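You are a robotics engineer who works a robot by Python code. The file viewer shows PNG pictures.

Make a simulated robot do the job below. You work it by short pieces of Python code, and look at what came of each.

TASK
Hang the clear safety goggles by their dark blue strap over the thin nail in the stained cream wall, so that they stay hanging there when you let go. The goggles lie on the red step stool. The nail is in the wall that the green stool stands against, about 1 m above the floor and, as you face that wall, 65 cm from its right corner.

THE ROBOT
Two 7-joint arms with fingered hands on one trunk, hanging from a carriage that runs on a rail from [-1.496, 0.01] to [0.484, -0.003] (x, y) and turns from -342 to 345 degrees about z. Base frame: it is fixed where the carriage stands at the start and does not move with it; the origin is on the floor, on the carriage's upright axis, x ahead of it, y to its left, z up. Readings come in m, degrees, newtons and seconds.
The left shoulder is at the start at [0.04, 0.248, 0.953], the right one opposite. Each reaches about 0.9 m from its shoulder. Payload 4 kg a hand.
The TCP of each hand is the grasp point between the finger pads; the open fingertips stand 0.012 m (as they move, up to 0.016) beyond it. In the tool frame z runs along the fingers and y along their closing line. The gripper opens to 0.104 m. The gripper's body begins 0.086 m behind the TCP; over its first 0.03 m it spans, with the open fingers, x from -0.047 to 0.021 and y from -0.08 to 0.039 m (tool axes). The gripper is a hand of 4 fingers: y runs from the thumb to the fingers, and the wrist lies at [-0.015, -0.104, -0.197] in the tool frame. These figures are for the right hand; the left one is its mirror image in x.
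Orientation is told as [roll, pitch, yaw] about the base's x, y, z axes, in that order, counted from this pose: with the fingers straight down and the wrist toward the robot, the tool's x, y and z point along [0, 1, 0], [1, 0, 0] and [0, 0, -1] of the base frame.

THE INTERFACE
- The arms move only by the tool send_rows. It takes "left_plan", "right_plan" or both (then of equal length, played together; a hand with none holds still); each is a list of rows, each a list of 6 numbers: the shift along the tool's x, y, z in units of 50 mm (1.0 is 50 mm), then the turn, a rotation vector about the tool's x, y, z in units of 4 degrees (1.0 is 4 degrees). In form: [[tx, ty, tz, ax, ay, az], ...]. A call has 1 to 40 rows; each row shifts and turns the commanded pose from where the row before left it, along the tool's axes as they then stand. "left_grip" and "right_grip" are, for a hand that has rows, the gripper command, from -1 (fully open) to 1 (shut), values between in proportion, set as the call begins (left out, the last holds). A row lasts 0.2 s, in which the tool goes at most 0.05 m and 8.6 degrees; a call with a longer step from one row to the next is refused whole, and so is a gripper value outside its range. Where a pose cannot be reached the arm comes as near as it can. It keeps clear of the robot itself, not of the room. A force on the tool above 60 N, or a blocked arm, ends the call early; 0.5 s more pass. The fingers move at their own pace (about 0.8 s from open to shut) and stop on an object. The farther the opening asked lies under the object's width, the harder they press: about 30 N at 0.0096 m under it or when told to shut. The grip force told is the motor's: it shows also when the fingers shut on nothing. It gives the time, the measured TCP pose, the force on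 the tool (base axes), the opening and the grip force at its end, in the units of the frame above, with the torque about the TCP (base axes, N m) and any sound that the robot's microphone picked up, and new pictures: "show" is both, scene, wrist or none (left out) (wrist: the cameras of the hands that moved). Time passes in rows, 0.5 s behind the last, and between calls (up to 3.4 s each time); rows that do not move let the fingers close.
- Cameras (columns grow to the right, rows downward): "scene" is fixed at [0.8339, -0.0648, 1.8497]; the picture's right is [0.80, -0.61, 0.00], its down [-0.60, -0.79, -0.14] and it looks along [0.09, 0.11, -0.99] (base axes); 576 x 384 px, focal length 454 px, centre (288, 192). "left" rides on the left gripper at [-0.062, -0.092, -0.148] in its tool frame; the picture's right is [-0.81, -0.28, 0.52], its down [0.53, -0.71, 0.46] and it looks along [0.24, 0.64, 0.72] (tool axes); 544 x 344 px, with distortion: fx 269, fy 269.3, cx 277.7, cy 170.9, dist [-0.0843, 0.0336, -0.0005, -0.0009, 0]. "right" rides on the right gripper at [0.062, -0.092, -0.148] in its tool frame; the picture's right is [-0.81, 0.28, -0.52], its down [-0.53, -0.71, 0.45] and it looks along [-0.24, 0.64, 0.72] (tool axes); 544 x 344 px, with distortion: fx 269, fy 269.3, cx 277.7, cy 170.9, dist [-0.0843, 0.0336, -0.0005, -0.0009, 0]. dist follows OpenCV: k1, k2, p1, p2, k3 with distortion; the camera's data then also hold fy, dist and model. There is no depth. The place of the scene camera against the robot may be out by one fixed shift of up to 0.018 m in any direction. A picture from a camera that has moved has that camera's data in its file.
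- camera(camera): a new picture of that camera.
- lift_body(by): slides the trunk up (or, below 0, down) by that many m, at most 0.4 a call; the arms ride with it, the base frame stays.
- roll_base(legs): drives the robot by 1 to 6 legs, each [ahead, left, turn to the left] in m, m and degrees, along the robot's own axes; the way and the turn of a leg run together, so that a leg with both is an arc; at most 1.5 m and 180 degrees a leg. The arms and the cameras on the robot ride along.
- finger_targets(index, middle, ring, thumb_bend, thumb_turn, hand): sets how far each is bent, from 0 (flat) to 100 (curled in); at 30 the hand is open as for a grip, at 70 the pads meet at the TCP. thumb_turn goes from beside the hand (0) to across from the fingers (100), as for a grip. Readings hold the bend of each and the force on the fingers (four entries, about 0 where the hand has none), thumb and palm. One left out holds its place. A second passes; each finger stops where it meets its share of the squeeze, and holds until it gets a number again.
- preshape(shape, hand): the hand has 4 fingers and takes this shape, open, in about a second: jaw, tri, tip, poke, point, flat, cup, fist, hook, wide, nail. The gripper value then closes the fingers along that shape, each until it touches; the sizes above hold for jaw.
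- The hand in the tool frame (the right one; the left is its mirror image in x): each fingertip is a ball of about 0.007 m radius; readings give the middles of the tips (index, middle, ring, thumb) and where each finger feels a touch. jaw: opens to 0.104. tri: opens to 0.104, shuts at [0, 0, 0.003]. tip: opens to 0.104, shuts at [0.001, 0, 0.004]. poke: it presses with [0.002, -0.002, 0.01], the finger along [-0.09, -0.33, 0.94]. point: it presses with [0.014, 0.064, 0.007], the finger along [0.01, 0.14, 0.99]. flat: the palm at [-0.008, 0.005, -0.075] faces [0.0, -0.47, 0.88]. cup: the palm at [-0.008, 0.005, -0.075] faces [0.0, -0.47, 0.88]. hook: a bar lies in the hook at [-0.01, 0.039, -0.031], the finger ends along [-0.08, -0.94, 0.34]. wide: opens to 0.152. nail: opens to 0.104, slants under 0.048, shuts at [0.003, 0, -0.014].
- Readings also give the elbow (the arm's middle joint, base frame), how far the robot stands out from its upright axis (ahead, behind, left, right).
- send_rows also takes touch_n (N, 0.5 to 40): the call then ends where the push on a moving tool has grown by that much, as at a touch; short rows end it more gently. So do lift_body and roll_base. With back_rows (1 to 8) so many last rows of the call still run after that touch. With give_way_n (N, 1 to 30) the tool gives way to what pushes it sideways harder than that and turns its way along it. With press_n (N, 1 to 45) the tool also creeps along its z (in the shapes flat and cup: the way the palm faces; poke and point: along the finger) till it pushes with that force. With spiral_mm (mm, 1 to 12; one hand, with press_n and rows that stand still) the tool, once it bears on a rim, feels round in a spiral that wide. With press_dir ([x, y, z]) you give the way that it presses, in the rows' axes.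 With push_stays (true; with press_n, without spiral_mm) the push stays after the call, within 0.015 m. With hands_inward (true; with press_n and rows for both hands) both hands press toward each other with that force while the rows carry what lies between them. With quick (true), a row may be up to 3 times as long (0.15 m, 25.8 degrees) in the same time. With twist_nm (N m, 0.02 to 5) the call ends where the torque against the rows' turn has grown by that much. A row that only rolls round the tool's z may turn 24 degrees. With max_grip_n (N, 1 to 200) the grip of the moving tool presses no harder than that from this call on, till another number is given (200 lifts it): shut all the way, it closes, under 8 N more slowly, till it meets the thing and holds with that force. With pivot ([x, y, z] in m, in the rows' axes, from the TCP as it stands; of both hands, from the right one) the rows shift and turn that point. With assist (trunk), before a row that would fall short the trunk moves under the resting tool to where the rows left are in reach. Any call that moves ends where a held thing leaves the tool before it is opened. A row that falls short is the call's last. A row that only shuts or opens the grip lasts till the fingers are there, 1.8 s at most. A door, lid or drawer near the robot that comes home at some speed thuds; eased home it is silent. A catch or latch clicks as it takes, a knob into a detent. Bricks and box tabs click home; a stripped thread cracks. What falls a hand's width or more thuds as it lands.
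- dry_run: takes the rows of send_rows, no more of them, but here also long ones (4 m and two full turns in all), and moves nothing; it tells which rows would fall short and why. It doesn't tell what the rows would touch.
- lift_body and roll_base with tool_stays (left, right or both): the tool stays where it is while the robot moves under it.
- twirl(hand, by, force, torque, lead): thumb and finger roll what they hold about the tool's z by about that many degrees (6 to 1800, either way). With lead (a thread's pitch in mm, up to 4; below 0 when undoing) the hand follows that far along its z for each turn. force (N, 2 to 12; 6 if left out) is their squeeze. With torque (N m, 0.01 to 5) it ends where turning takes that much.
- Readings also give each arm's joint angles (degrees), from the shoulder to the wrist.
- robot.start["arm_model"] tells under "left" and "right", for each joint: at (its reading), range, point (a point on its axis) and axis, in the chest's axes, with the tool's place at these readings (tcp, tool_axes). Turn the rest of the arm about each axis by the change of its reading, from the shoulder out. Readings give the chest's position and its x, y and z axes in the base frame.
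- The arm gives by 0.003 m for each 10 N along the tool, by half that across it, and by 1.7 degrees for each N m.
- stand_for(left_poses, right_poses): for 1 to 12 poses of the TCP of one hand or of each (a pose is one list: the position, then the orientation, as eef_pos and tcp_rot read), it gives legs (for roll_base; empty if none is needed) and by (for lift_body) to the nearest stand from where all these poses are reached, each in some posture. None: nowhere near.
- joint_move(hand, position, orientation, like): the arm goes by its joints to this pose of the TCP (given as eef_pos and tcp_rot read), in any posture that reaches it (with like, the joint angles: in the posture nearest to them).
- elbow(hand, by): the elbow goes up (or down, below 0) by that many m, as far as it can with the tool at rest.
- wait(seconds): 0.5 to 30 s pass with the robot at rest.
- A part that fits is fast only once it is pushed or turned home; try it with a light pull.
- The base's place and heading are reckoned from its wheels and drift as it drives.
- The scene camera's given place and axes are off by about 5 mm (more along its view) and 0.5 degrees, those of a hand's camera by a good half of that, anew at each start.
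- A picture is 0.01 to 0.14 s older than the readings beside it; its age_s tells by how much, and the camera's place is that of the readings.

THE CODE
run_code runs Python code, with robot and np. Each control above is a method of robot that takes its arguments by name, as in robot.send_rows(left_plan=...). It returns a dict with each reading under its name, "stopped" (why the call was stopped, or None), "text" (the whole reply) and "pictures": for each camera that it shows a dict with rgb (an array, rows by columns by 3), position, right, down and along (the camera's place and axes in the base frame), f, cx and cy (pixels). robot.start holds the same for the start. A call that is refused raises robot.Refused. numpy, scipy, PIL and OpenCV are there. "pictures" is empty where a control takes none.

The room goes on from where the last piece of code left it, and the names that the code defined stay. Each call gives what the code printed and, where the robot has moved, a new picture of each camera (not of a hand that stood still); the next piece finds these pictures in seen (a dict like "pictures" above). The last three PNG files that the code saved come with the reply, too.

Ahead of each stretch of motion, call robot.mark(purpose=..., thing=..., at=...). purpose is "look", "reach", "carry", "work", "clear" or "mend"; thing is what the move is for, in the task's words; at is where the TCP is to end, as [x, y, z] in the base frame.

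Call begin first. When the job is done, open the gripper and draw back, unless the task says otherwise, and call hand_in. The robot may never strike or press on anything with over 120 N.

Request:
begin()

```text
The code runs in /workdir/runs/start0.
time_s: 0.0
left_eef_pos: [0.4136, 0.4499, 0.4365]
left_tcp_rot: [0.0, -0.1, 0.0]
left_wrist_force: [0.1, -0.4, 0.1]
left_ft_torque: [-0.01, -0.01, -0.02]
left_gripper_width: 0.1035
left_gripper_force: 0.0
left_shape: jaw
left_bend: [30.0, 30.0, 30.0, 30.0, 97.0]
left_finger forces: [0.0, 0.1, 0.1, 0.1, 0.0, 0.0]
left_fingertips: [[-0.0062, 0.0578, 0.0024], [0.0109, 0.0588, 0.004], [0.0283, 0.0601, 0.0003], [-0.0002, -0.0586, 0.0025]]
left_joint angles: [-25.5, 53.9, -1.8, 102.9, 36.5, -35.4, 20.0]
left_elbow: [-0.0165, 0.5083, 0.768]
right_eef_pos: [0.5295, 0.0335, 0.4788]
right_tcp_rot: [0.0, 0.0, 0.1]
right_wrist_force: [0.5, -0.1, -0.7]
right_ft_torque: [0.0, -0.05, 0.01]
right_gripper_width: 0.1036
right_gripper_force: 0.1
right_shape: jaw
right_bend: [30.0, 30.0, 30.0, 30.0, 97.0]
right_finger forces: [0.0, 0.0, 0.0, 0.0, 0.0, 0.1]
right_fingertips: [[0.0065, 0.0585, 0.003], [-0.0116, 0.0598, 0.0037], [-0.028, 0.059, 0.0001], [0.0006, -0.0591, 0.002]]
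right_joint angles: [48.9, 14.3, -83.3, 84.0, 14.2, -71.7, 78.8]
right_elbow: [0.2848, -0.2969, 0.7446]
trunk travel left (down, up): [-0.075, 0.688]
robot x, y, heading: [-0.0011, 0.0003, -0.1]
stands out: [0.605, 0.094, 0.585, 0.367]
chest position: [0.0009, -0.0001, 0.953]
chest axes: [[1.0, 0.0, 0.0], [0.0, 1.0, 0.0], [0.0, 0.0, 1.0]]
at 0 s; pictures: scene, right, left
```

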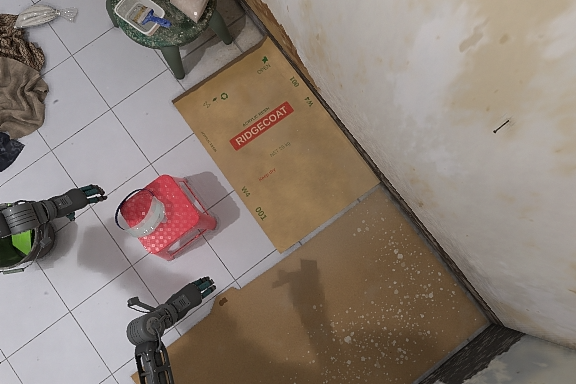

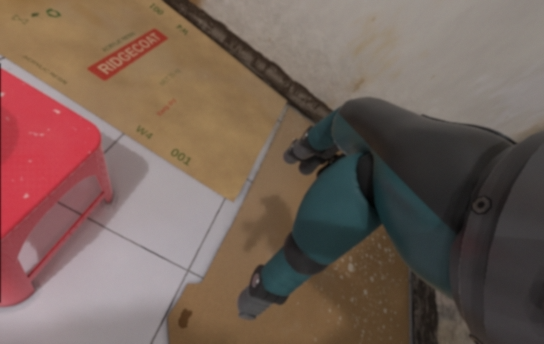

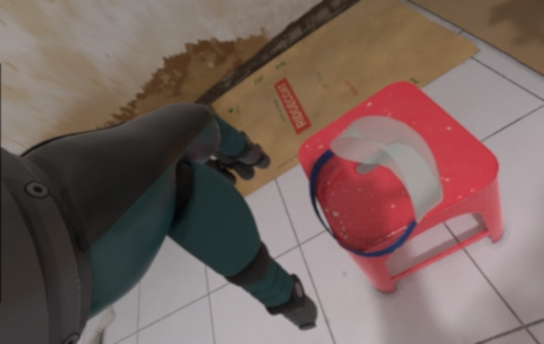

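```python
import numpy as np, cv2, json
from PIL import Image
S=robot.start
print(S.keys())
for k,p in S['pictures'].items():
    print(k,{a:(b if a!='rgb' else b.shape) for a,b in p.items()})
print(json.dumps(S['arm_model'],default=lambda o:np.array(o).tolist()))
def crop(p,box,s,name):
    im=Image.fromarray(p['rgb'] if isinstance(p,dict) else p).crop(box)
    im=im.resize((im.width*s,im.height*s),Image.BICUBIC); im.save(name)
P0=S['pictures']
crop(P0['scene'],(90,150,240,280),7,'a.png')
crop(P0['scene'],(470,100,530,150),14,'b.png')
crop(P0['left'],(280,70,520,300),4,'c.png')
```

```text
dict_keys(['stopped', 'text', 'time_s', 'left_eef_pos', 'left_tcp_rot', 'left_wrist_force', 'left_ft_torque', 'left_gripper_width', 'left_gripper_force', 'left_shape', 'left_bend', 'left_finger forces', 'left_fingertips', 'left_joint angles', 'left_elbow', 'right_eef_pos', 'right_tcp_rot', 'right_wrist_force', 'right_ft_torque', 'right_gripper_width', 'right_gripper_force', 'right_shape', 'right_bend', 'right_finger forces', 'right_fingertips', 'right_joint angles', 'right_elbow', 'trunk travel left (down, up)', 'robot x, y, heading', 'stands out', 'chest position', 'chest axes', 'pictures', 'arm_model'])
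scene {'position': array([ 0.8339, -0.0648,  1.8497]), 'right': array([ 0.7952, -0.6064,  0.    ]), 'down': array([-0.6003, -0.7871, -0.1419]), 'along': array([ 0.0861,  0.1128, -0.9899]), 'f': 453.7, 'cx': 288.0, 'cy': 192.0, 'age_s': 0.057, 'rgb': (384, 576, 3)}
right {'position': array([0.436 , 0.0956, 0.6277]), 'right': array([ 0.2743, -0.8102,  0.5181]), 'down': array([-0.7134, -0.5327, -0.4553]), 'along': array([ 0.6449, -0.2447, -0.724 ]), 'f': 269.0, 'cx': 277.7, 'cy': 170.9, 'fy': 269.3, 'dist': array([-0.0843,  0.0336, -0.0005, -0.0009,  0.    ]), 'model': 'radial', 'age_s': 0.03, 'rgb': (344, 544, 3)}
left {'position': array([0.3197, 0.3872, 0.5865]), 'right': array([-0.2735, -0.8104, -0.5182]), 'down': array([-0.7133,  0.5323, -0.4558]), 'along': array([ 0.6452,  0.245 , -0.7237]), 'f': 269.0, 'cx': 277.7, 'cy': 170.9, 'fy': 269.3, 'dist': array([-0.0843,  0.0336, -0.0005, -0.0009,  0.    ]), 'model': 'radial', 'age_s': 0.034, 'rgb': (344, 544, 3)}
{"left": {"at": [-25.48, 53.91, -1.81, 102.89, 36.54, -35.43, 20.02], "range": [[-66.0, 170.0], [-23.0, 147.0], [-147.0, 147.0], [2.0, 144.0], [-164.0, 164.0], [-115.0, 115.0], [-172.0, 172.0]], "point": [[0.04, 0.1765, 0.0], [0.04, 0.2483, 0.0], [0.0153, 0.3269, -0.0517], [-0.0148, 0.5099, -0.1865], [0.0878, 0.5117, -0.2418], [0.309, 0.4643, -0.319], [0.3421, 0.4643, -0.363]], "axis": [[0.0, -1.0, 0.0], [0.9027, 0.0, -0.4302], [0.2534, -0.8081, 0.5318], [-0.3759, -0.5888, -0.7156], [-0.9254, 0.1984, 0.3229], [-0.2733, -0.9396, -0.2061], [-0.6019, 0.0, 0.7986]], "slides": [false, false, false, false, false, false, false], "tcp": [0.4134, 0.4493, -0.5163], "tool_axes": [[0.0, 1.0, 0.0], [1.0, 0.0, 0.0001], [0.0001, 0.0, -1.0]]}, "right": {"at": [48.93, 14.32, -83.35, 84.02, 14.23, -71.73, 78.79], "range": [[-66.0, 170.0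], [-23.0, 147.0], [-147.0, 147.0], [2.0, 144.0], [-164.0, 164.0], [-115.0, 115.0], [-172.0, 172.0]], "point": [[0.04, -0.1765, 0.0], [0.04, -0.2483, 0.0], [0.1111, -0.2723, -0.0619], [0.285, -0.2989, -0.2088], [0.3443, -0.2048, -0.2438], [0.4246, 0.0178, -0.2773], [0.4577, 0.0178, -0.3212]], "axis": [[0.0, -1.0, 0.0], [-0.657, 0.0, -0.7539], [0.7304, -0.2473, -0.6366], [0.631, -0.1122, 0.7676], [0.336, 0.9314, -0.14], [0.7836, -0.1939, 0.5903], [0.6016, -0.0006, -0.7988]], "slides": [false, false, false, false, false, false, false], "tcp": [0.529, 0.0327, -0.4746], "tool_axes": [[0.0, 1.0, -0.0008], [1.0, 0.0, -0.0003], [-0.0003, -0.0008, -1.0]]}}
at 0 s; pictures: a.png, b.png, c.png
```

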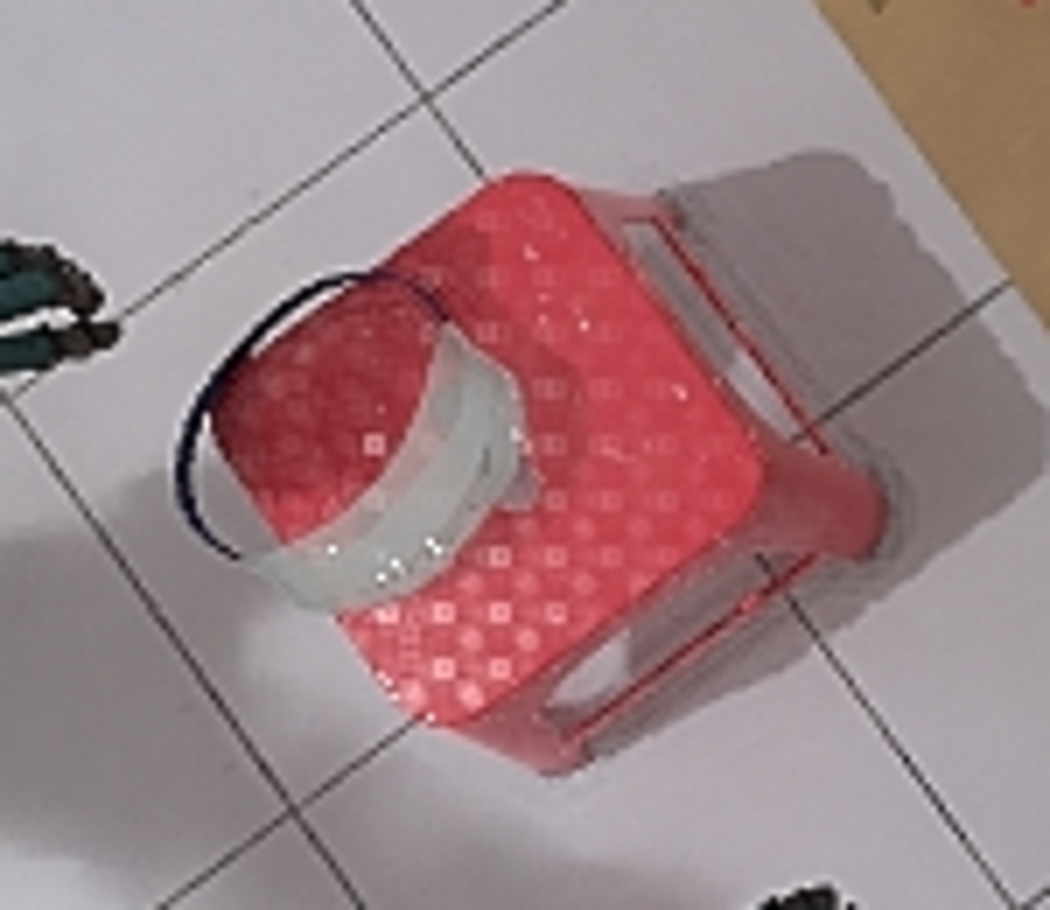

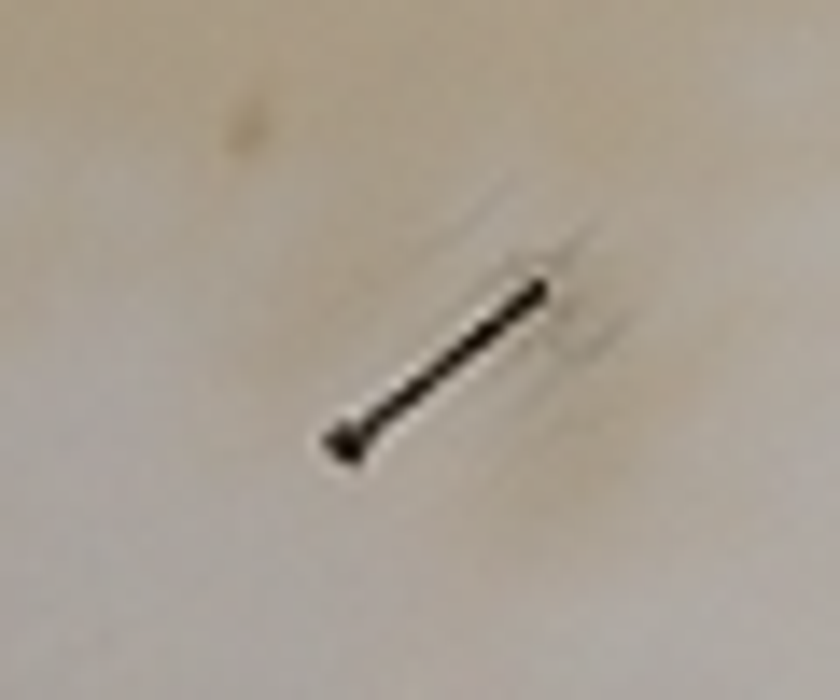

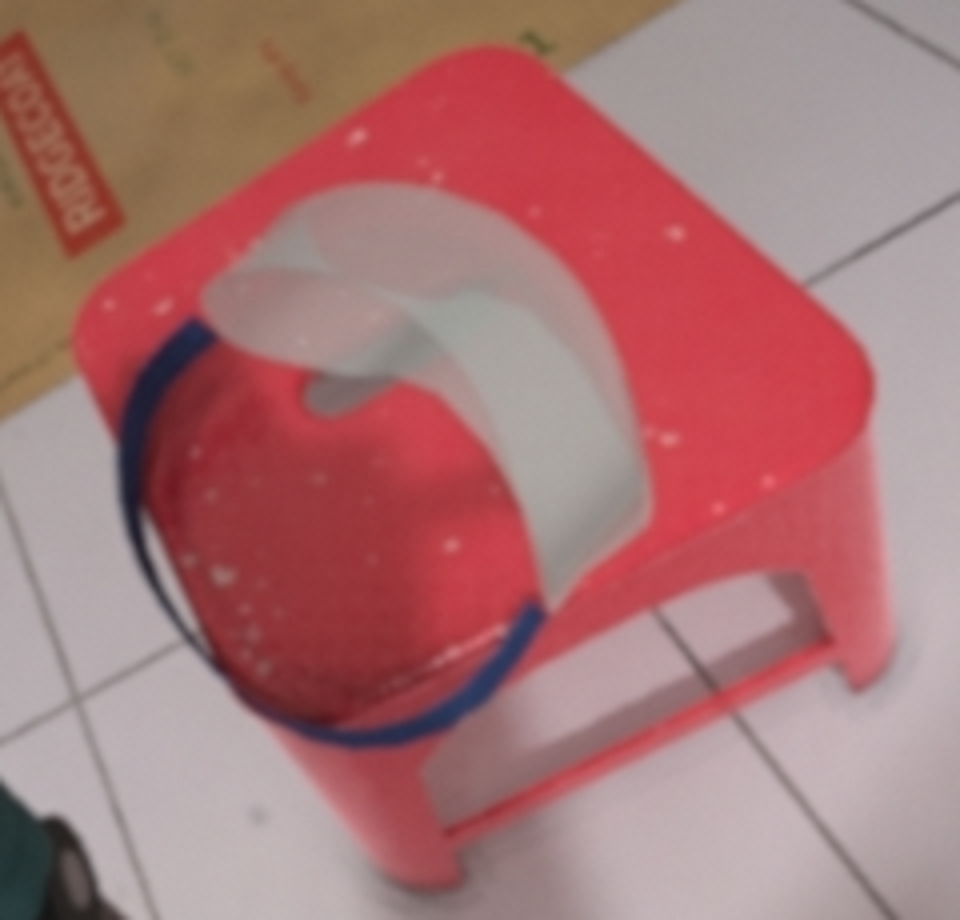

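```python
from scipy.spatial.transform import Rotation as Rot
def ray(p,uv):
    u,v=uv
    if 'dist' in p:
        K=np.array([[p['f'],0,p['cx']],[0,p['fy'],p['cy']],[0,0,1]])
        x,y=cv2.undistortPointsIter(np.array([[[u,v]]],float),K,np.array(p['dist']),None,None,(cv2.TERM_CRITERIA_COUNT|cv2.TERM_CRITERIA_EPS,100,1e-9))[0,0]
    else:
        x,y=(u-p['cx'])/p['f'],(v-p['cy'])/p['f']
    d=x*np.array(p['right'])+y*np.array(p['down'])+np.array(p['along'])
    return np.array(p['position']),d/np.linalg.norm(d)
def proj(p,X):
    X=np.atleast_2d(X)-p['position']
    x=X@p['right'];y=X@p['down'];z=X@p['along']
    x=x/z;y=y/z
    if 'dist' in p:
        k1,k2,p1,p2,k3=p['dist'];r2=x*x+y*y
        f=1+k1*r2+k2*r2*r2+k3*r2**3
        x,y=x*f+2*p1*x*y+p2*(r2+2*x*x),y*f+p1*(r2+2*y*y)+2*p2*x*y
        return np.c_[p['f']*x+p['cx'],p['fy']*y+p['cy']]
    return np.c_[p['f']*x+p['cx'],p['f']*y+p['cy']]
def onz(p,uv,z):
    o,d=ray(p,uv); return o+d*(z-o[2])/d[2]
def tri(*obs):
    A=np.zeros((3,3));b=np.zeros(3);rs=[]
    for p,uv in obs:
        o,d=ray(p,uv);M=np.eye(3)-np.outer(d,d);A+=M;b+=M@o;rs.append((o,M))
    X=np.linalg.solve(A,b)
    return X,[np.linalg.norm(M@(X-o)) for o,M in rs]
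np.set_printoptions(precision=4,suppress=True)
def avg(cam,n=6):
    ps=[robot.camera(camera=cam)['pictures'][cam] for i in range(n)]
    p=dict(ps[-1]); p['rgb']=np.mean([q['rgb'].astype(float) for q in ps],0).round().astype(np.uint8); return p
sc=P0['scene'];L=P0['left'];Rr=P0['right']
def ca(x,y): return (90+x/7-.5,150+y/7-.5)
def cc(x,y): return (280+x/4-.5,70+y/4-.5)
print('strap end far',tri((sc,ca(445,320)),(L,cc(203,330))))
print('strap end near',tri((sc,ca(240,557)),(L,cc(537,607))))
print('speck',tri((sc,ca(680,392)),(L,cc(357,137))))
print('speck2',tri((sc,ca(585,323)),(L,cc(163,307))))
print('speck3',tri((sc,ca(531,252)),(L,cc(109,304))))
for uv in [(494,324),(381,182),(270,37),(278,252),(172,101)]: print(uv,onz(sc,uv,0))
for z in (0.95,1.0,1.05):
  print(z,onz(sc,(470+345/14-.5,100+443/14-.5),z),onz(sc,(470+543/14-.5,100+288/14-.5),z))
Image.fromarray(sc['rgb']).resize((1728,1152),Image.BICUBIC).save('a.png')
Image.fromarray(Rr['rgb']).resize((1632,1032),Image.BICUBIC).save('b.png')
Image.fromarray(L['rgb']).resize((1632,1032),Image.BICUBIC).save('c.png')
```

```text
strap end far (array([0.5859, 0.4029, 0.255 ]), [np.float64(0.004809818959056004), np.float64(0.004809818959056043)])
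strap end near (array([0.4336, 0.3639, 0.25  ]), [np.float64(0.0006801102829875668), np.float64(0.000680110282987651)])
speck (array([0.6561, 0.3064, 0.2229]), [np.float64(0.00346223499780545), np.float64(0.003462234997805366)])
speck2 (array([0.6389, 0.3937, 0.2094]), [np.float64(0.027456664451112108), np.float64(0.02745666445111216)])
speck3 (array([0.639 , 0.4223, 0.2356]), [np.float64(0.015992900117146488), np.float64(0.015992900117146547)])
(494, 324) [ 1.3227 -0.7671  0.    ]
(381, 182) [ 1.3256 -0.0538  0.    ]
(270, 37) [1.344  0.7324 0.    ]
(278, 252) [ 0.8141 -0.0243  0.    ]
(172, 101) [0.84   0.7542 0.    ]
0.95 [ 1.3231 -0.1178  0.95  ] [ 1.3616 -0.1177  0.95  ]
1.0 [ 1.2959 -0.1148  1.    ] [ 1.3322 -0.1147  1.    ]
1.05 [ 1.2688 -0.1119  1.05  ] [ 1.3029 -0.1118  1.05  ]
at 0 s; pictures: a.png, b.png, c.png
```

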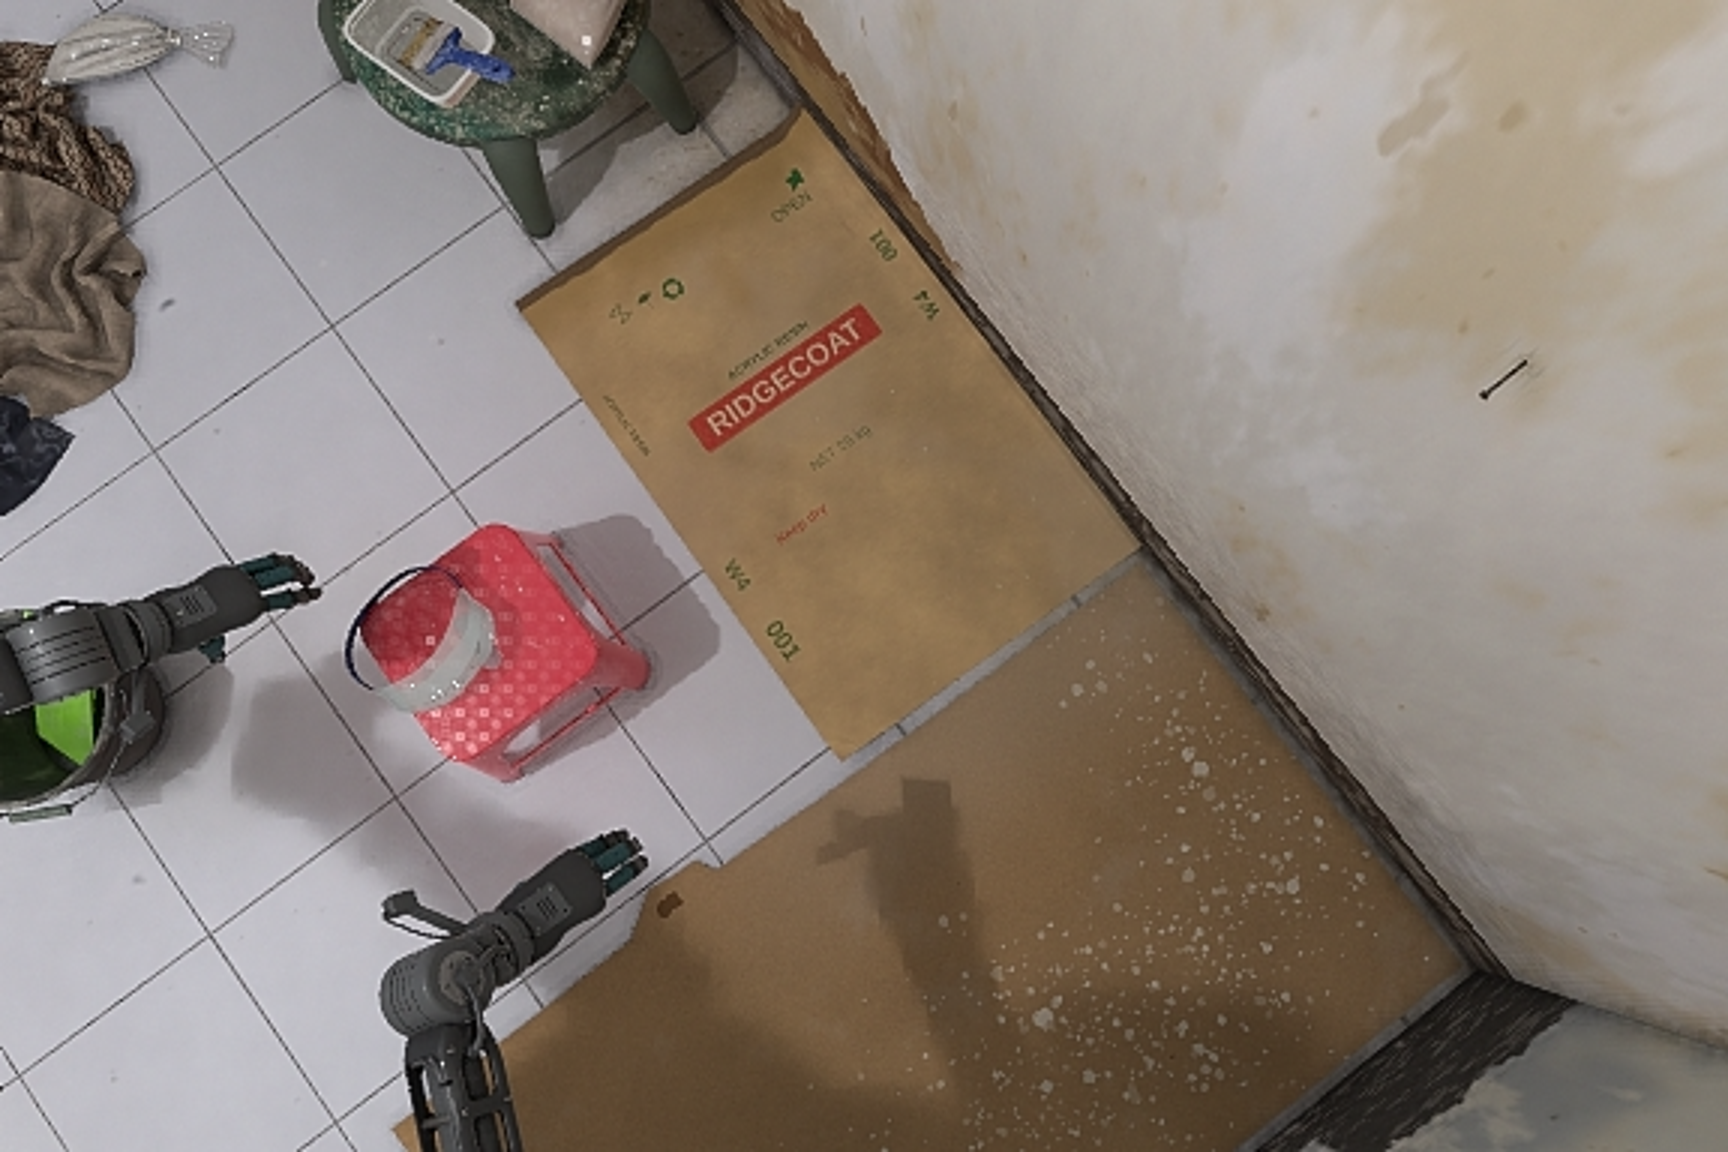

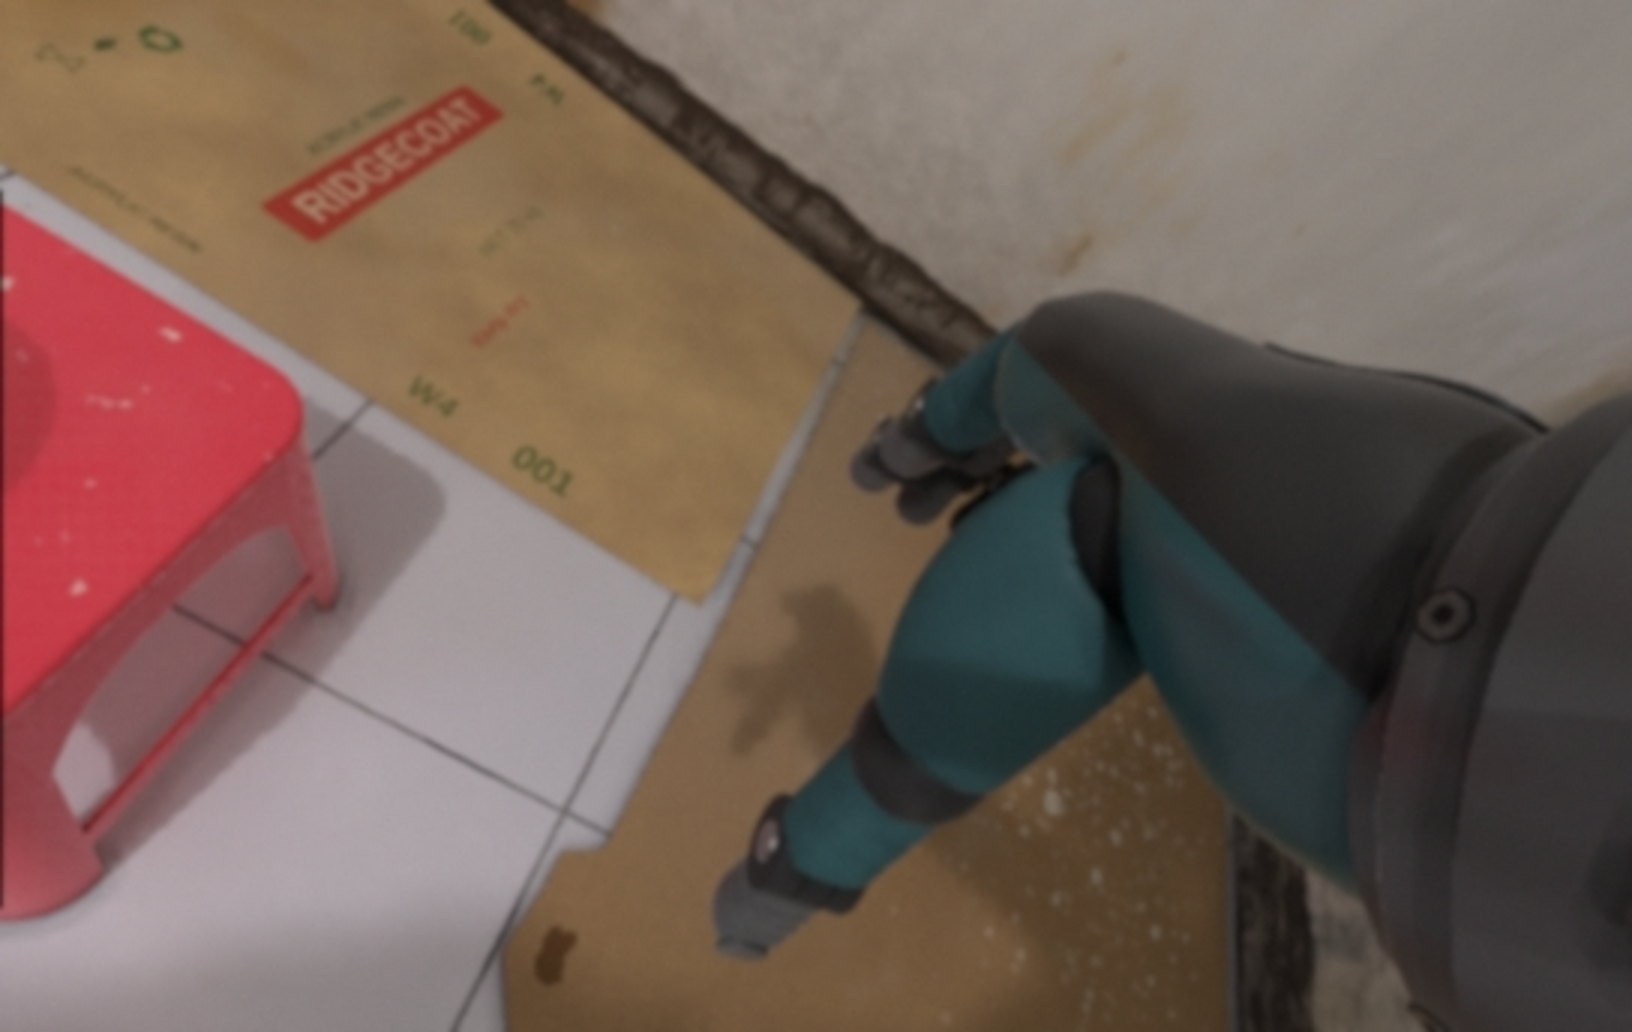

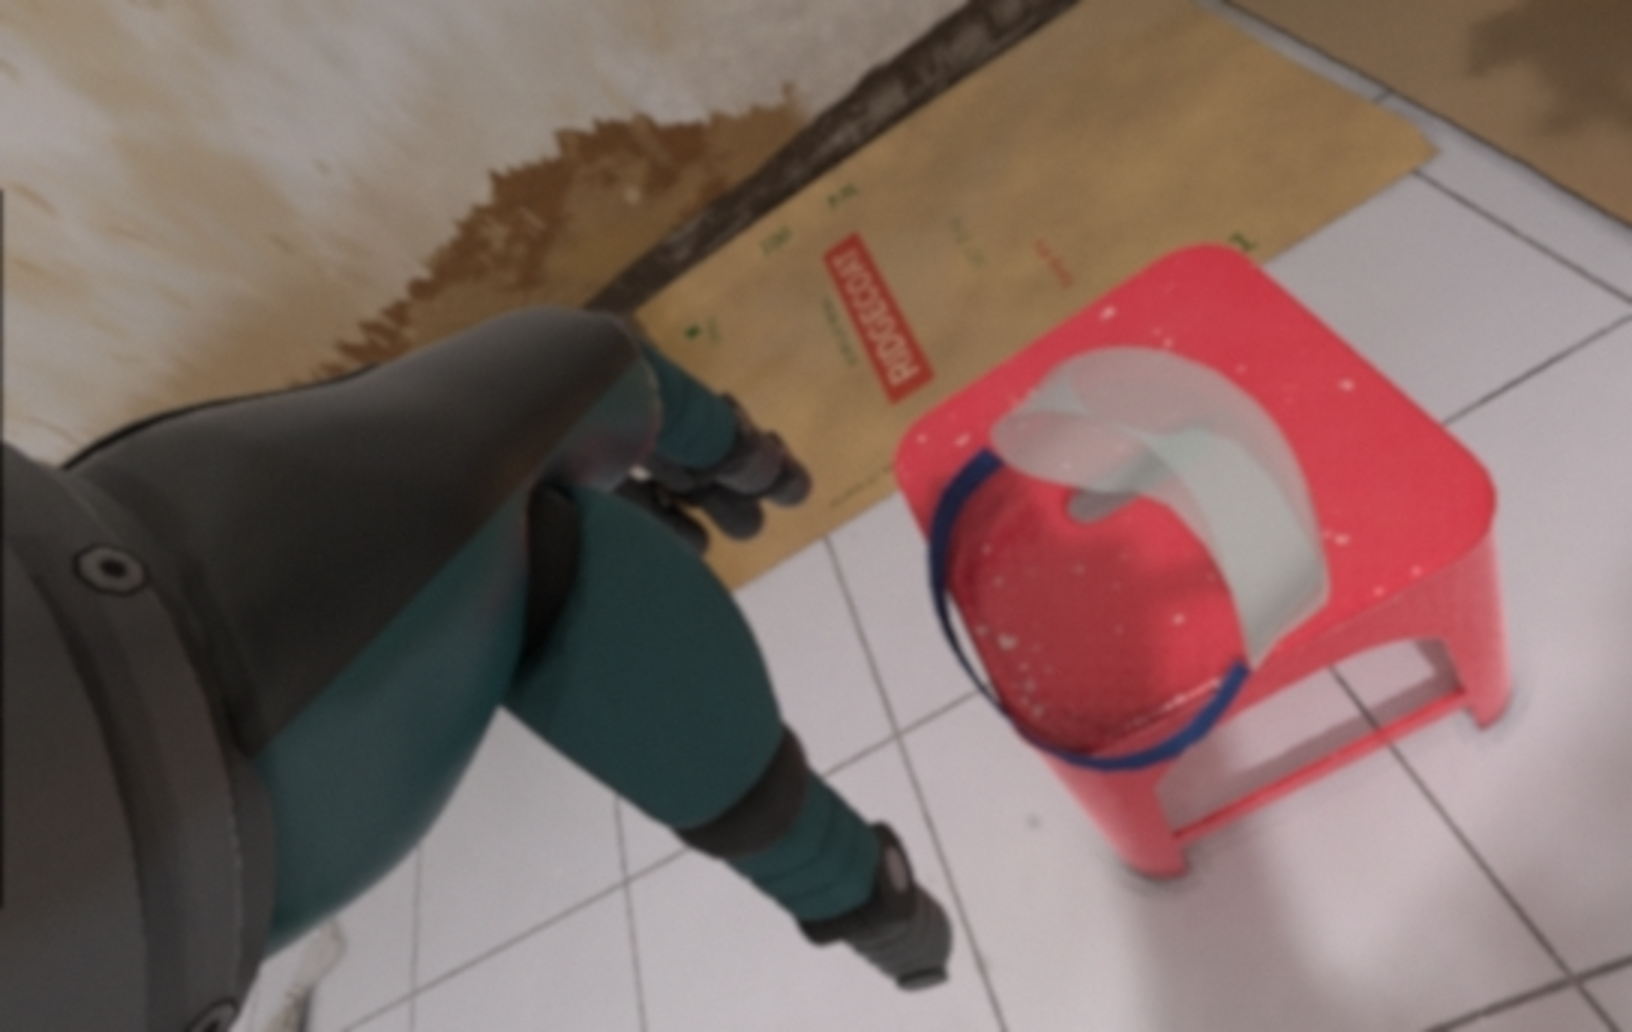

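```python
from scipy.optimize import least_squares
scA=avg('scene');LA=avg('left');RA=avg('right')
def t3(x,y): return (x/3-.5,y/3-.5)
feats=[
 dict(s=t3(689,417),r=t3(262,205),l=t3(896,403),z=.004),
 dict(s=t3(862,304),r=t3(466,85),l=t3(822,255),z=.004),
 dict(s=t3(882,331),r=t3(503,113),l=t3(855,232),z=.004),
 dict(s=t3(709,452),r=t3(314,242),l=t3(935,378),z=.004),
 dict(s=t3(843,760),r=t3(700,605),l=t3(1440,152),z=.004),
 dict(s=t3(1141,549),r=t3(862,303),z=.004),
 dict(s=ca(680,392),r=t3(171,333),l=t3(1107,312)),
 dict(s=t3(708,840),r=t3(565,812),z=0),
 dict(s=t3(669,905),r=t3(555,953),z=.004),
 dict(s=t3(673,289),r=t3(161,39),z=.004),
 dict(s=t3(795,180),l=t3(692,331),z=.004),
 dict(s=t3(455,493),l=t3(897,737),z=0),
 dict(s=t3(332,327),l=t3(627,882),z=0),
 dict(s=t3(398,799),l=t3(1575,980),z=0),
 dict(r=t3(78,587),l=t3(1346,384)),
 dict(s=t3(1262,611),r=t3(1072,258)),
]
cams={'s':sc,'l':L,'r':Rr}
for f in feats:
    X,e=tri(*[(cams[k],f[k]) for k in 'slr' if k in f]); f['X']=X
    print(X,np.round(e,4),[onz(cams[k],f[k],f['z'])[:2] for k in 'slr' if k in f] if 'z' in f else '')
def adj(p,d):
    q=dict(p);R=Rot.from_rotvec(d[3:]).as_matrix()
    q['position']=p['position']+d[:3]
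    for a in('right','down','along'):q[a]=R@p[a]
    return q
def res(x):
    cs={k:adj(cams[k],x[6*i:6*i+6]) for i,k in enumerate('slr')}
    r=list(x[0:3]/.011)+list(x[3:6]/np.radians(.5))+list(x[6:9]/.003)+list(x[9:12]/np.radians(.35))+list(x[12:15]/.003)+list(x[15:18]/np.radians(.35))
    for j,f in enumerate(feats):
        X=x[18+3*j:21+3*j]
        for k in 'slr':
            if k in f: r+=list((proj(cs[k],X)[0]-f[k])/.6)
        if 'z' in f: r.append((X[2]-f['z'])/.003)
    return np.array(r)
x0=np.r_[np.zeros(18),np.concatenate([f['X'] for f in feats])]
o=least_squares(res,x0,loss='soft_l1');print(o.cost)
dx=o.x[:18].reshape(3,6);print(dx[:,:3],np.degrees(dx[:,3:]));print(o.x[18:].reshape(-1,3))
sc2=adj(scA,dx[0]);L2=adj(LA,dx[1]);R2=adj(RA,dx[2])
for uv in [(494,324),(381,182),(270,37)]: print(uv,onz(sc2,uv,0))
for z in (0.95,1.0,1.05):
  print(z,onz(sc2,(470+345/14-.5,100+443/14-.5),z),onz(sc2,(470+543/14-.5,100+288/14-.5),z))
crop(scA,(105,175,180,250),14,'a.png');crop(LA,(295,100,460,270),6,'c.png');crop(scA,(470,100,530,150),14,'b.png')
```

```text
[ 0.9353  0.4811 -0.0088] [0.0032 0.001  0.0037] [array([0.9359, 0.4743]), array([0.9208, 0.4785]), array([0.9257, 0.4775])]
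[ 1.2286  0.4693 -0.0013] [0.009  0.0064 0.0028] [array([1.2269, 0.4584]), array([1.222 , 0.4749]), array([1.2237, 0.4693])]
[ 1.2269  0.4199 -0.0019] [0.0082 0.0046 0.0036] [array([1.2253, 0.4099]), array([1.2191, 0.4241]), array([1.2208, 0.4208])]
[ 0.929   0.4276 -0.0062] [0.0075 0.0043 0.0033] [array([0.9284, 0.4172]), array([0.9189, 0.4312]), array([0.9223, 0.426 ])]
[ 0.8197 -0.032  -0.0119] [0.0009 0.0017 0.0023] [array([ 0.8201, -0.0332]), array([ 0.8051, -0.0219]), array([ 0.8112, -0.0268])]
[ 1.3183 -0.048   0.0119] [0.0047 0.0047] [array([ 1.3194, -0.0526]), array([ 1.331 , -0.0452])]
[0.6542 0.3084 0.2269] [0.0061 0.0021 0.0044] 
[ 0.6093 -0.0075 -0.0271] [0.0003 0.0003] [array([ 0.6126, -0.0081]), array([ 0.602 , -0.0035])]
[ 0.5178 -0.0451 -0.0183] [0.0004 0.0004] [array([ 0.5218, -0.0451]), array([ 0.5148, -0.0405])]
[1.0252 0.643  0.0041] [0.0057 0.0057] [array([1.0279, 0.6378]), array([1.0239, 0.6491])]
[1.2628 0.6732 0.0029] [0.009 0.009] [array([1.2625, 0.6632]), array([1.2654, 0.6826])]
[ 0.6107  0.6035 -0.025 ] [0.0094 0.0094] [array([0.6143, 0.5848]), array([0.6   , 0.6043])]
[ 0.6073  0.8984 -0.0056] [0.0097 0.0097] [array([0.613 , 0.8859]), array([0.6021, 0.9046])]
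[ 0.2976  0.2962 -0.0519] [0.0022 0.0022] [array([0.314 , 0.2876]), array([0.2977, 0.3024])]
[0.5313 0.2519 0.2297] [0.0004 0.0004] 
[ 1.327  -0.1992  0.2339] [0.001 0.001] 
10.27748831451278
[[-0.0042  0.0017  0.0089]
 [ 0.0013 -0.0018 -0.0009]
 [-0.001   0.0016  0.0004]] [[ 0.2164  0.244   0.0155]
 [-0.1258  0.1508  0.0851]
 [ 0.1799  0.3448 -0.0509]]
[[ 0.9203  0.4796  0.004 ]
 [ 1.2166  0.4711  0.0034]
 [ 1.2142  0.4221  0.0034]
 [ 0.9167  0.4286  0.0037]
 [ 0.806  -0.024   0.0029]
 [ 1.3102 -0.0421  0.0061]
 [ 0.6449  0.3104  0.2366]
 [ 0.5975  0.0002 -0.0007]
 [ 0.5095 -0.0367  0.0047]
 [ 1.0173  0.6502  0.0046]
 [ 1.2528  0.6763  0.0056]
 [ 0.5991  0.6004 -0.0008]
 [ 0.5997  0.9001 -0.    ]
 [ 0.2976  0.2992 -0.0004]
 [ 0.527   0.2524  0.2362]
 [ 1.3181 -0.1936  0.2306]]
(494, 324) [ 1.3119 -0.7598  0.    ]
(381, 182) [ 1.3153 -0.0449  0.    ]
(270, 37) [1.3344 0.7455 0.    ]
0.95 [ 1.3187 -0.1129  0.95  ] [ 1.3573 -0.1128  0.95  ]
1.0 [ 1.2917 -0.1101  1.    ] [ 1.3282 -0.11    1.    ]
1.05 [ 1.2648 -0.1074  1.05  ] [ 1.2992 -0.1073  1.05  ]
at 0 s; pictures: a.png, c.png, b.png
```

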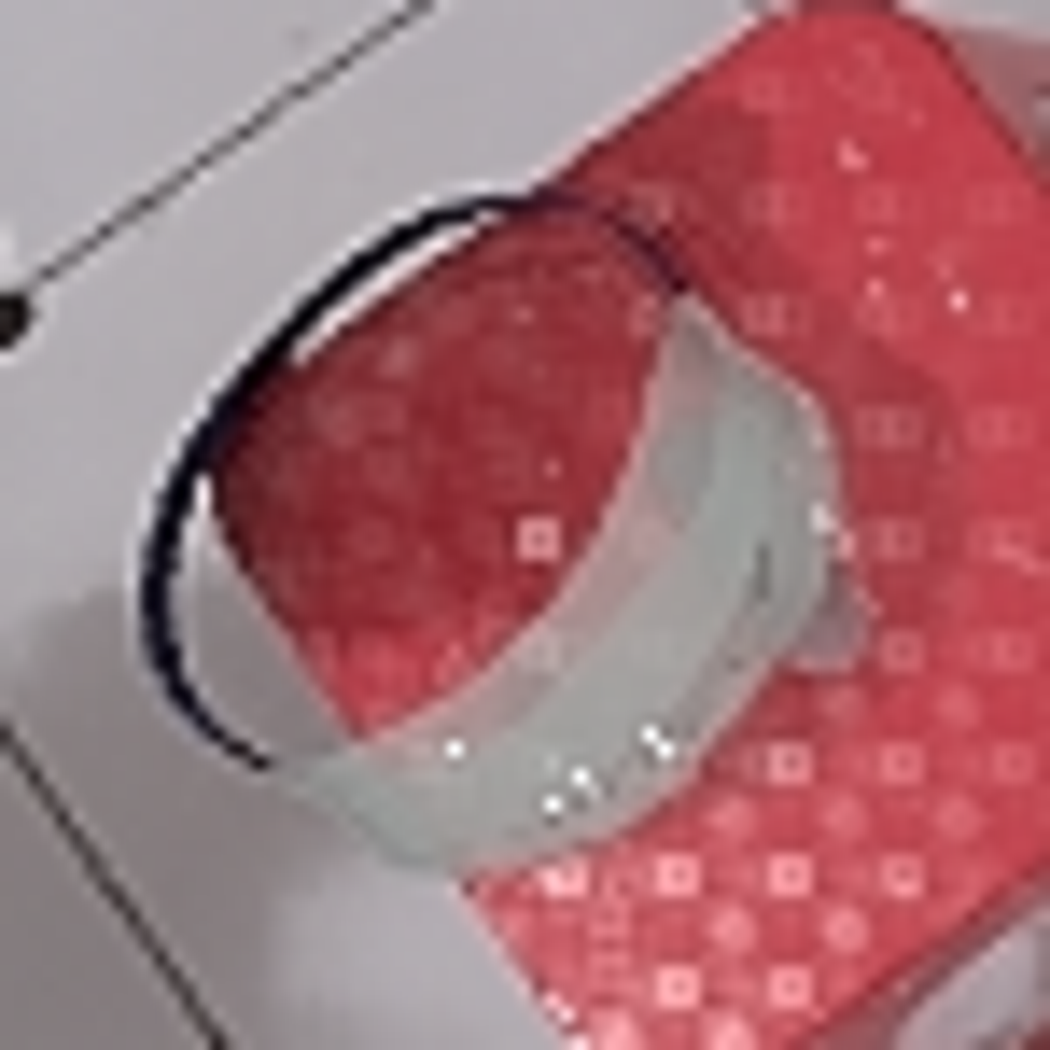

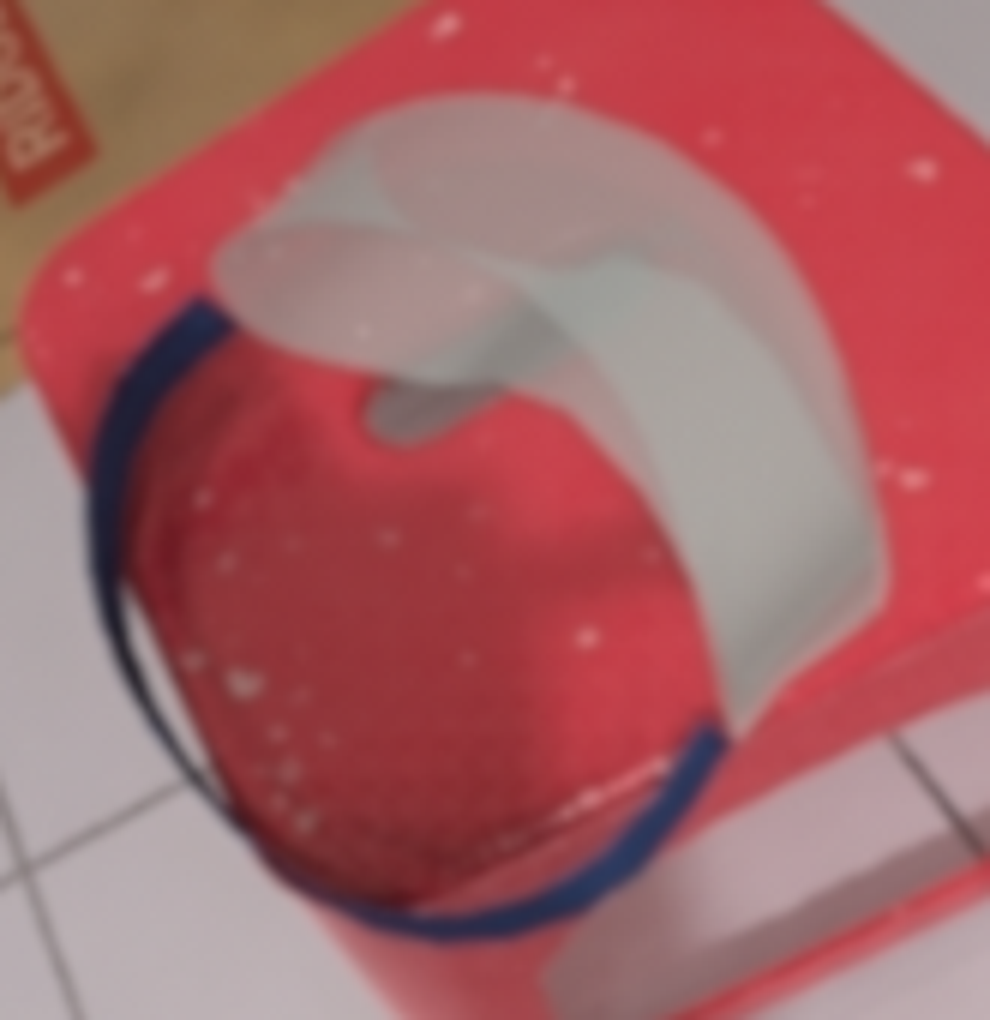

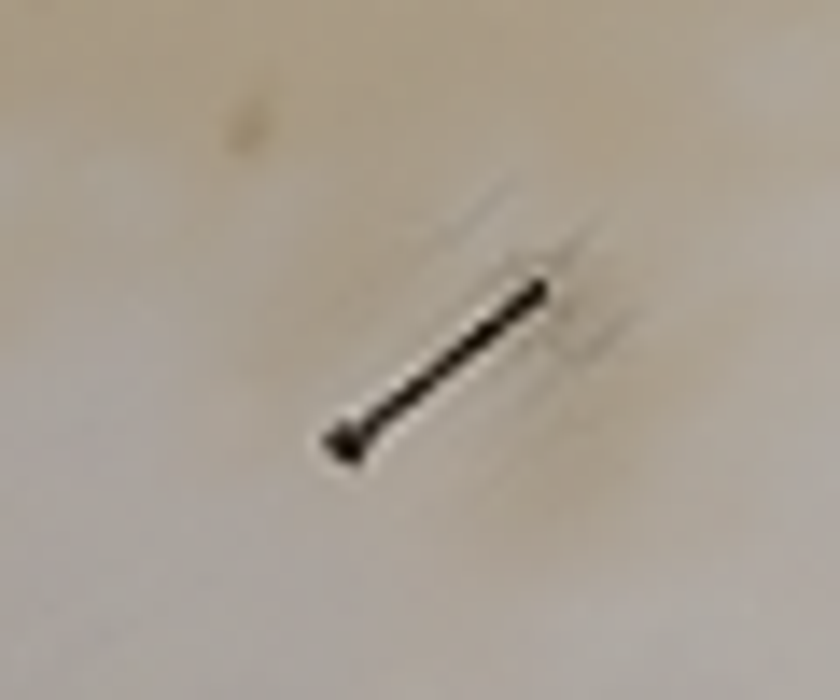

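```python
def cs(x,y): return (105+x/14-.5,175+y/14-.5)
def cl(x,y): return (295+x/6-.5,100+y/6-.5)
sS=[cs(*p) for p in [(682,292),(650,250),(605,217),(545,200),(490,203),(430,222),(370,268),(310,322),(250,390),(200,460),(168,530),(155,600),(165,670),(195,722),(235,755),(268,768)]]
sL=[cl(*p) for p in [(220,312),(175,350),(135,395),(110,460),(103,520),(108,600),(130,675),(170,745),(215,802),(270,865),(340,905),(430,927),(500,925),(570,900),(625,862),(675,800),(715,733)]]
def dense(P,n=400):
    from scipy.interpolate import splprep,splev
    t,u=splprep(np.array(P).T,s=0);return np.array(splev(np.linspace(0,1,n),t)).T
print(tri((sc2,sS[0]),(L2,sL[0])),tri((sc2,sS[-1]),(L2,sL[-1])))
dS=dense(sS)
for uv in sL:
    zs=np.arange(.22,.32,.0005)
    X=np.array([onz(L2,uv,z) for z in zs]);q=proj(sc2,X)
    d=np.min(np.linalg.norm(q[:,None]-dS[None],axis=2),1)
    i=d.argmin();print(X[i],d[i].round(2))
# top view ortho
def ortho(p,z,x0=.38,x1=.70,y0=.2,y1=.52,n=800):
    xs=np.linspace(x1,x0,n);ys=np.linspace(y1,y0,n)
    G=np.stack(np.meshgrid(xs,ys,indexing='ij'),-1).reshape(-1,2)
    uv=proj(p,np.c_[G,np.full(len(G),z)]).reshape(n,n,2).astype(np.float32)
    im=cv2.remap(p['rgb'],uv[...,0],uv[...,1],cv2.INTER_CUBIC)
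    for x in np.arange(.4,.7,.05):
        r=int((x1-x)/(x1-x0)*n);cv2.line(im,(0,r),(n,r),(255,255,0),1);cv2.putText(im,'%.2f'%x,(2,r-2),0,.5,(0,0,0))
    for y in np.arange(.2,.52,.05):
        c=int((y1-y)/(y1-y0)*n);cv2.line(im,(c,0),(c,n),(255,255,0),1);cv2.putText(im,'%.2f'%y,(c+2,12),0,.5,(0,0,0))
    return im
Image.fromarray(np.hstack([ortho(sc2,.27),ortho(L2,.27)])).save('a.png')
Image.fromarray(np.hstack([ortho(sc2,.236),ortho(L2,.236)])).save('b.png')
```

```text
(array([0.5745, 0.4033, 0.2706]), [np.float64(0.0005176063538695266), np.float64(0.0005176063538693968)]) (array([0.4248, 0.3652, 0.2779]), [np.float64(0.0009717457044560432), np.float64(0.0009717457044560098)])
[0.5744 0.4028 0.2705] 0.31
[0.5739 0.4172 0.268 ] 0.09
[0.5698 0.4315 0.2665] 0.04
[0.5606 0.4454 0.2615] 0.04
[0.5139 0.4437 0.308 ] 0.02
[0.525  0.4604 0.2625] 0.02
[0.5278 0.4729 0.2215] 0.01
[0.4982 0.4677 0.2345] 0.01
[0.4772 0.4622 0.24  ] 0.01
[0.4579 0.4569 0.2395] 0.04
[0.4394 0.4451 0.2485] 0.02
[0.4245 0.4294 0.2555] 0.07
[0.4174 0.4167 0.2595] 0.04
[0.4142 0.4025 0.264 ] 0.04
[0.4145 0.3901 0.268 ] 0.04
[0.4187 0.3766 0.273 ] 0.05
[0.4243 0.3644 0.278 ] 0.57
at 0 s; pictures: a.png, b.png
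```

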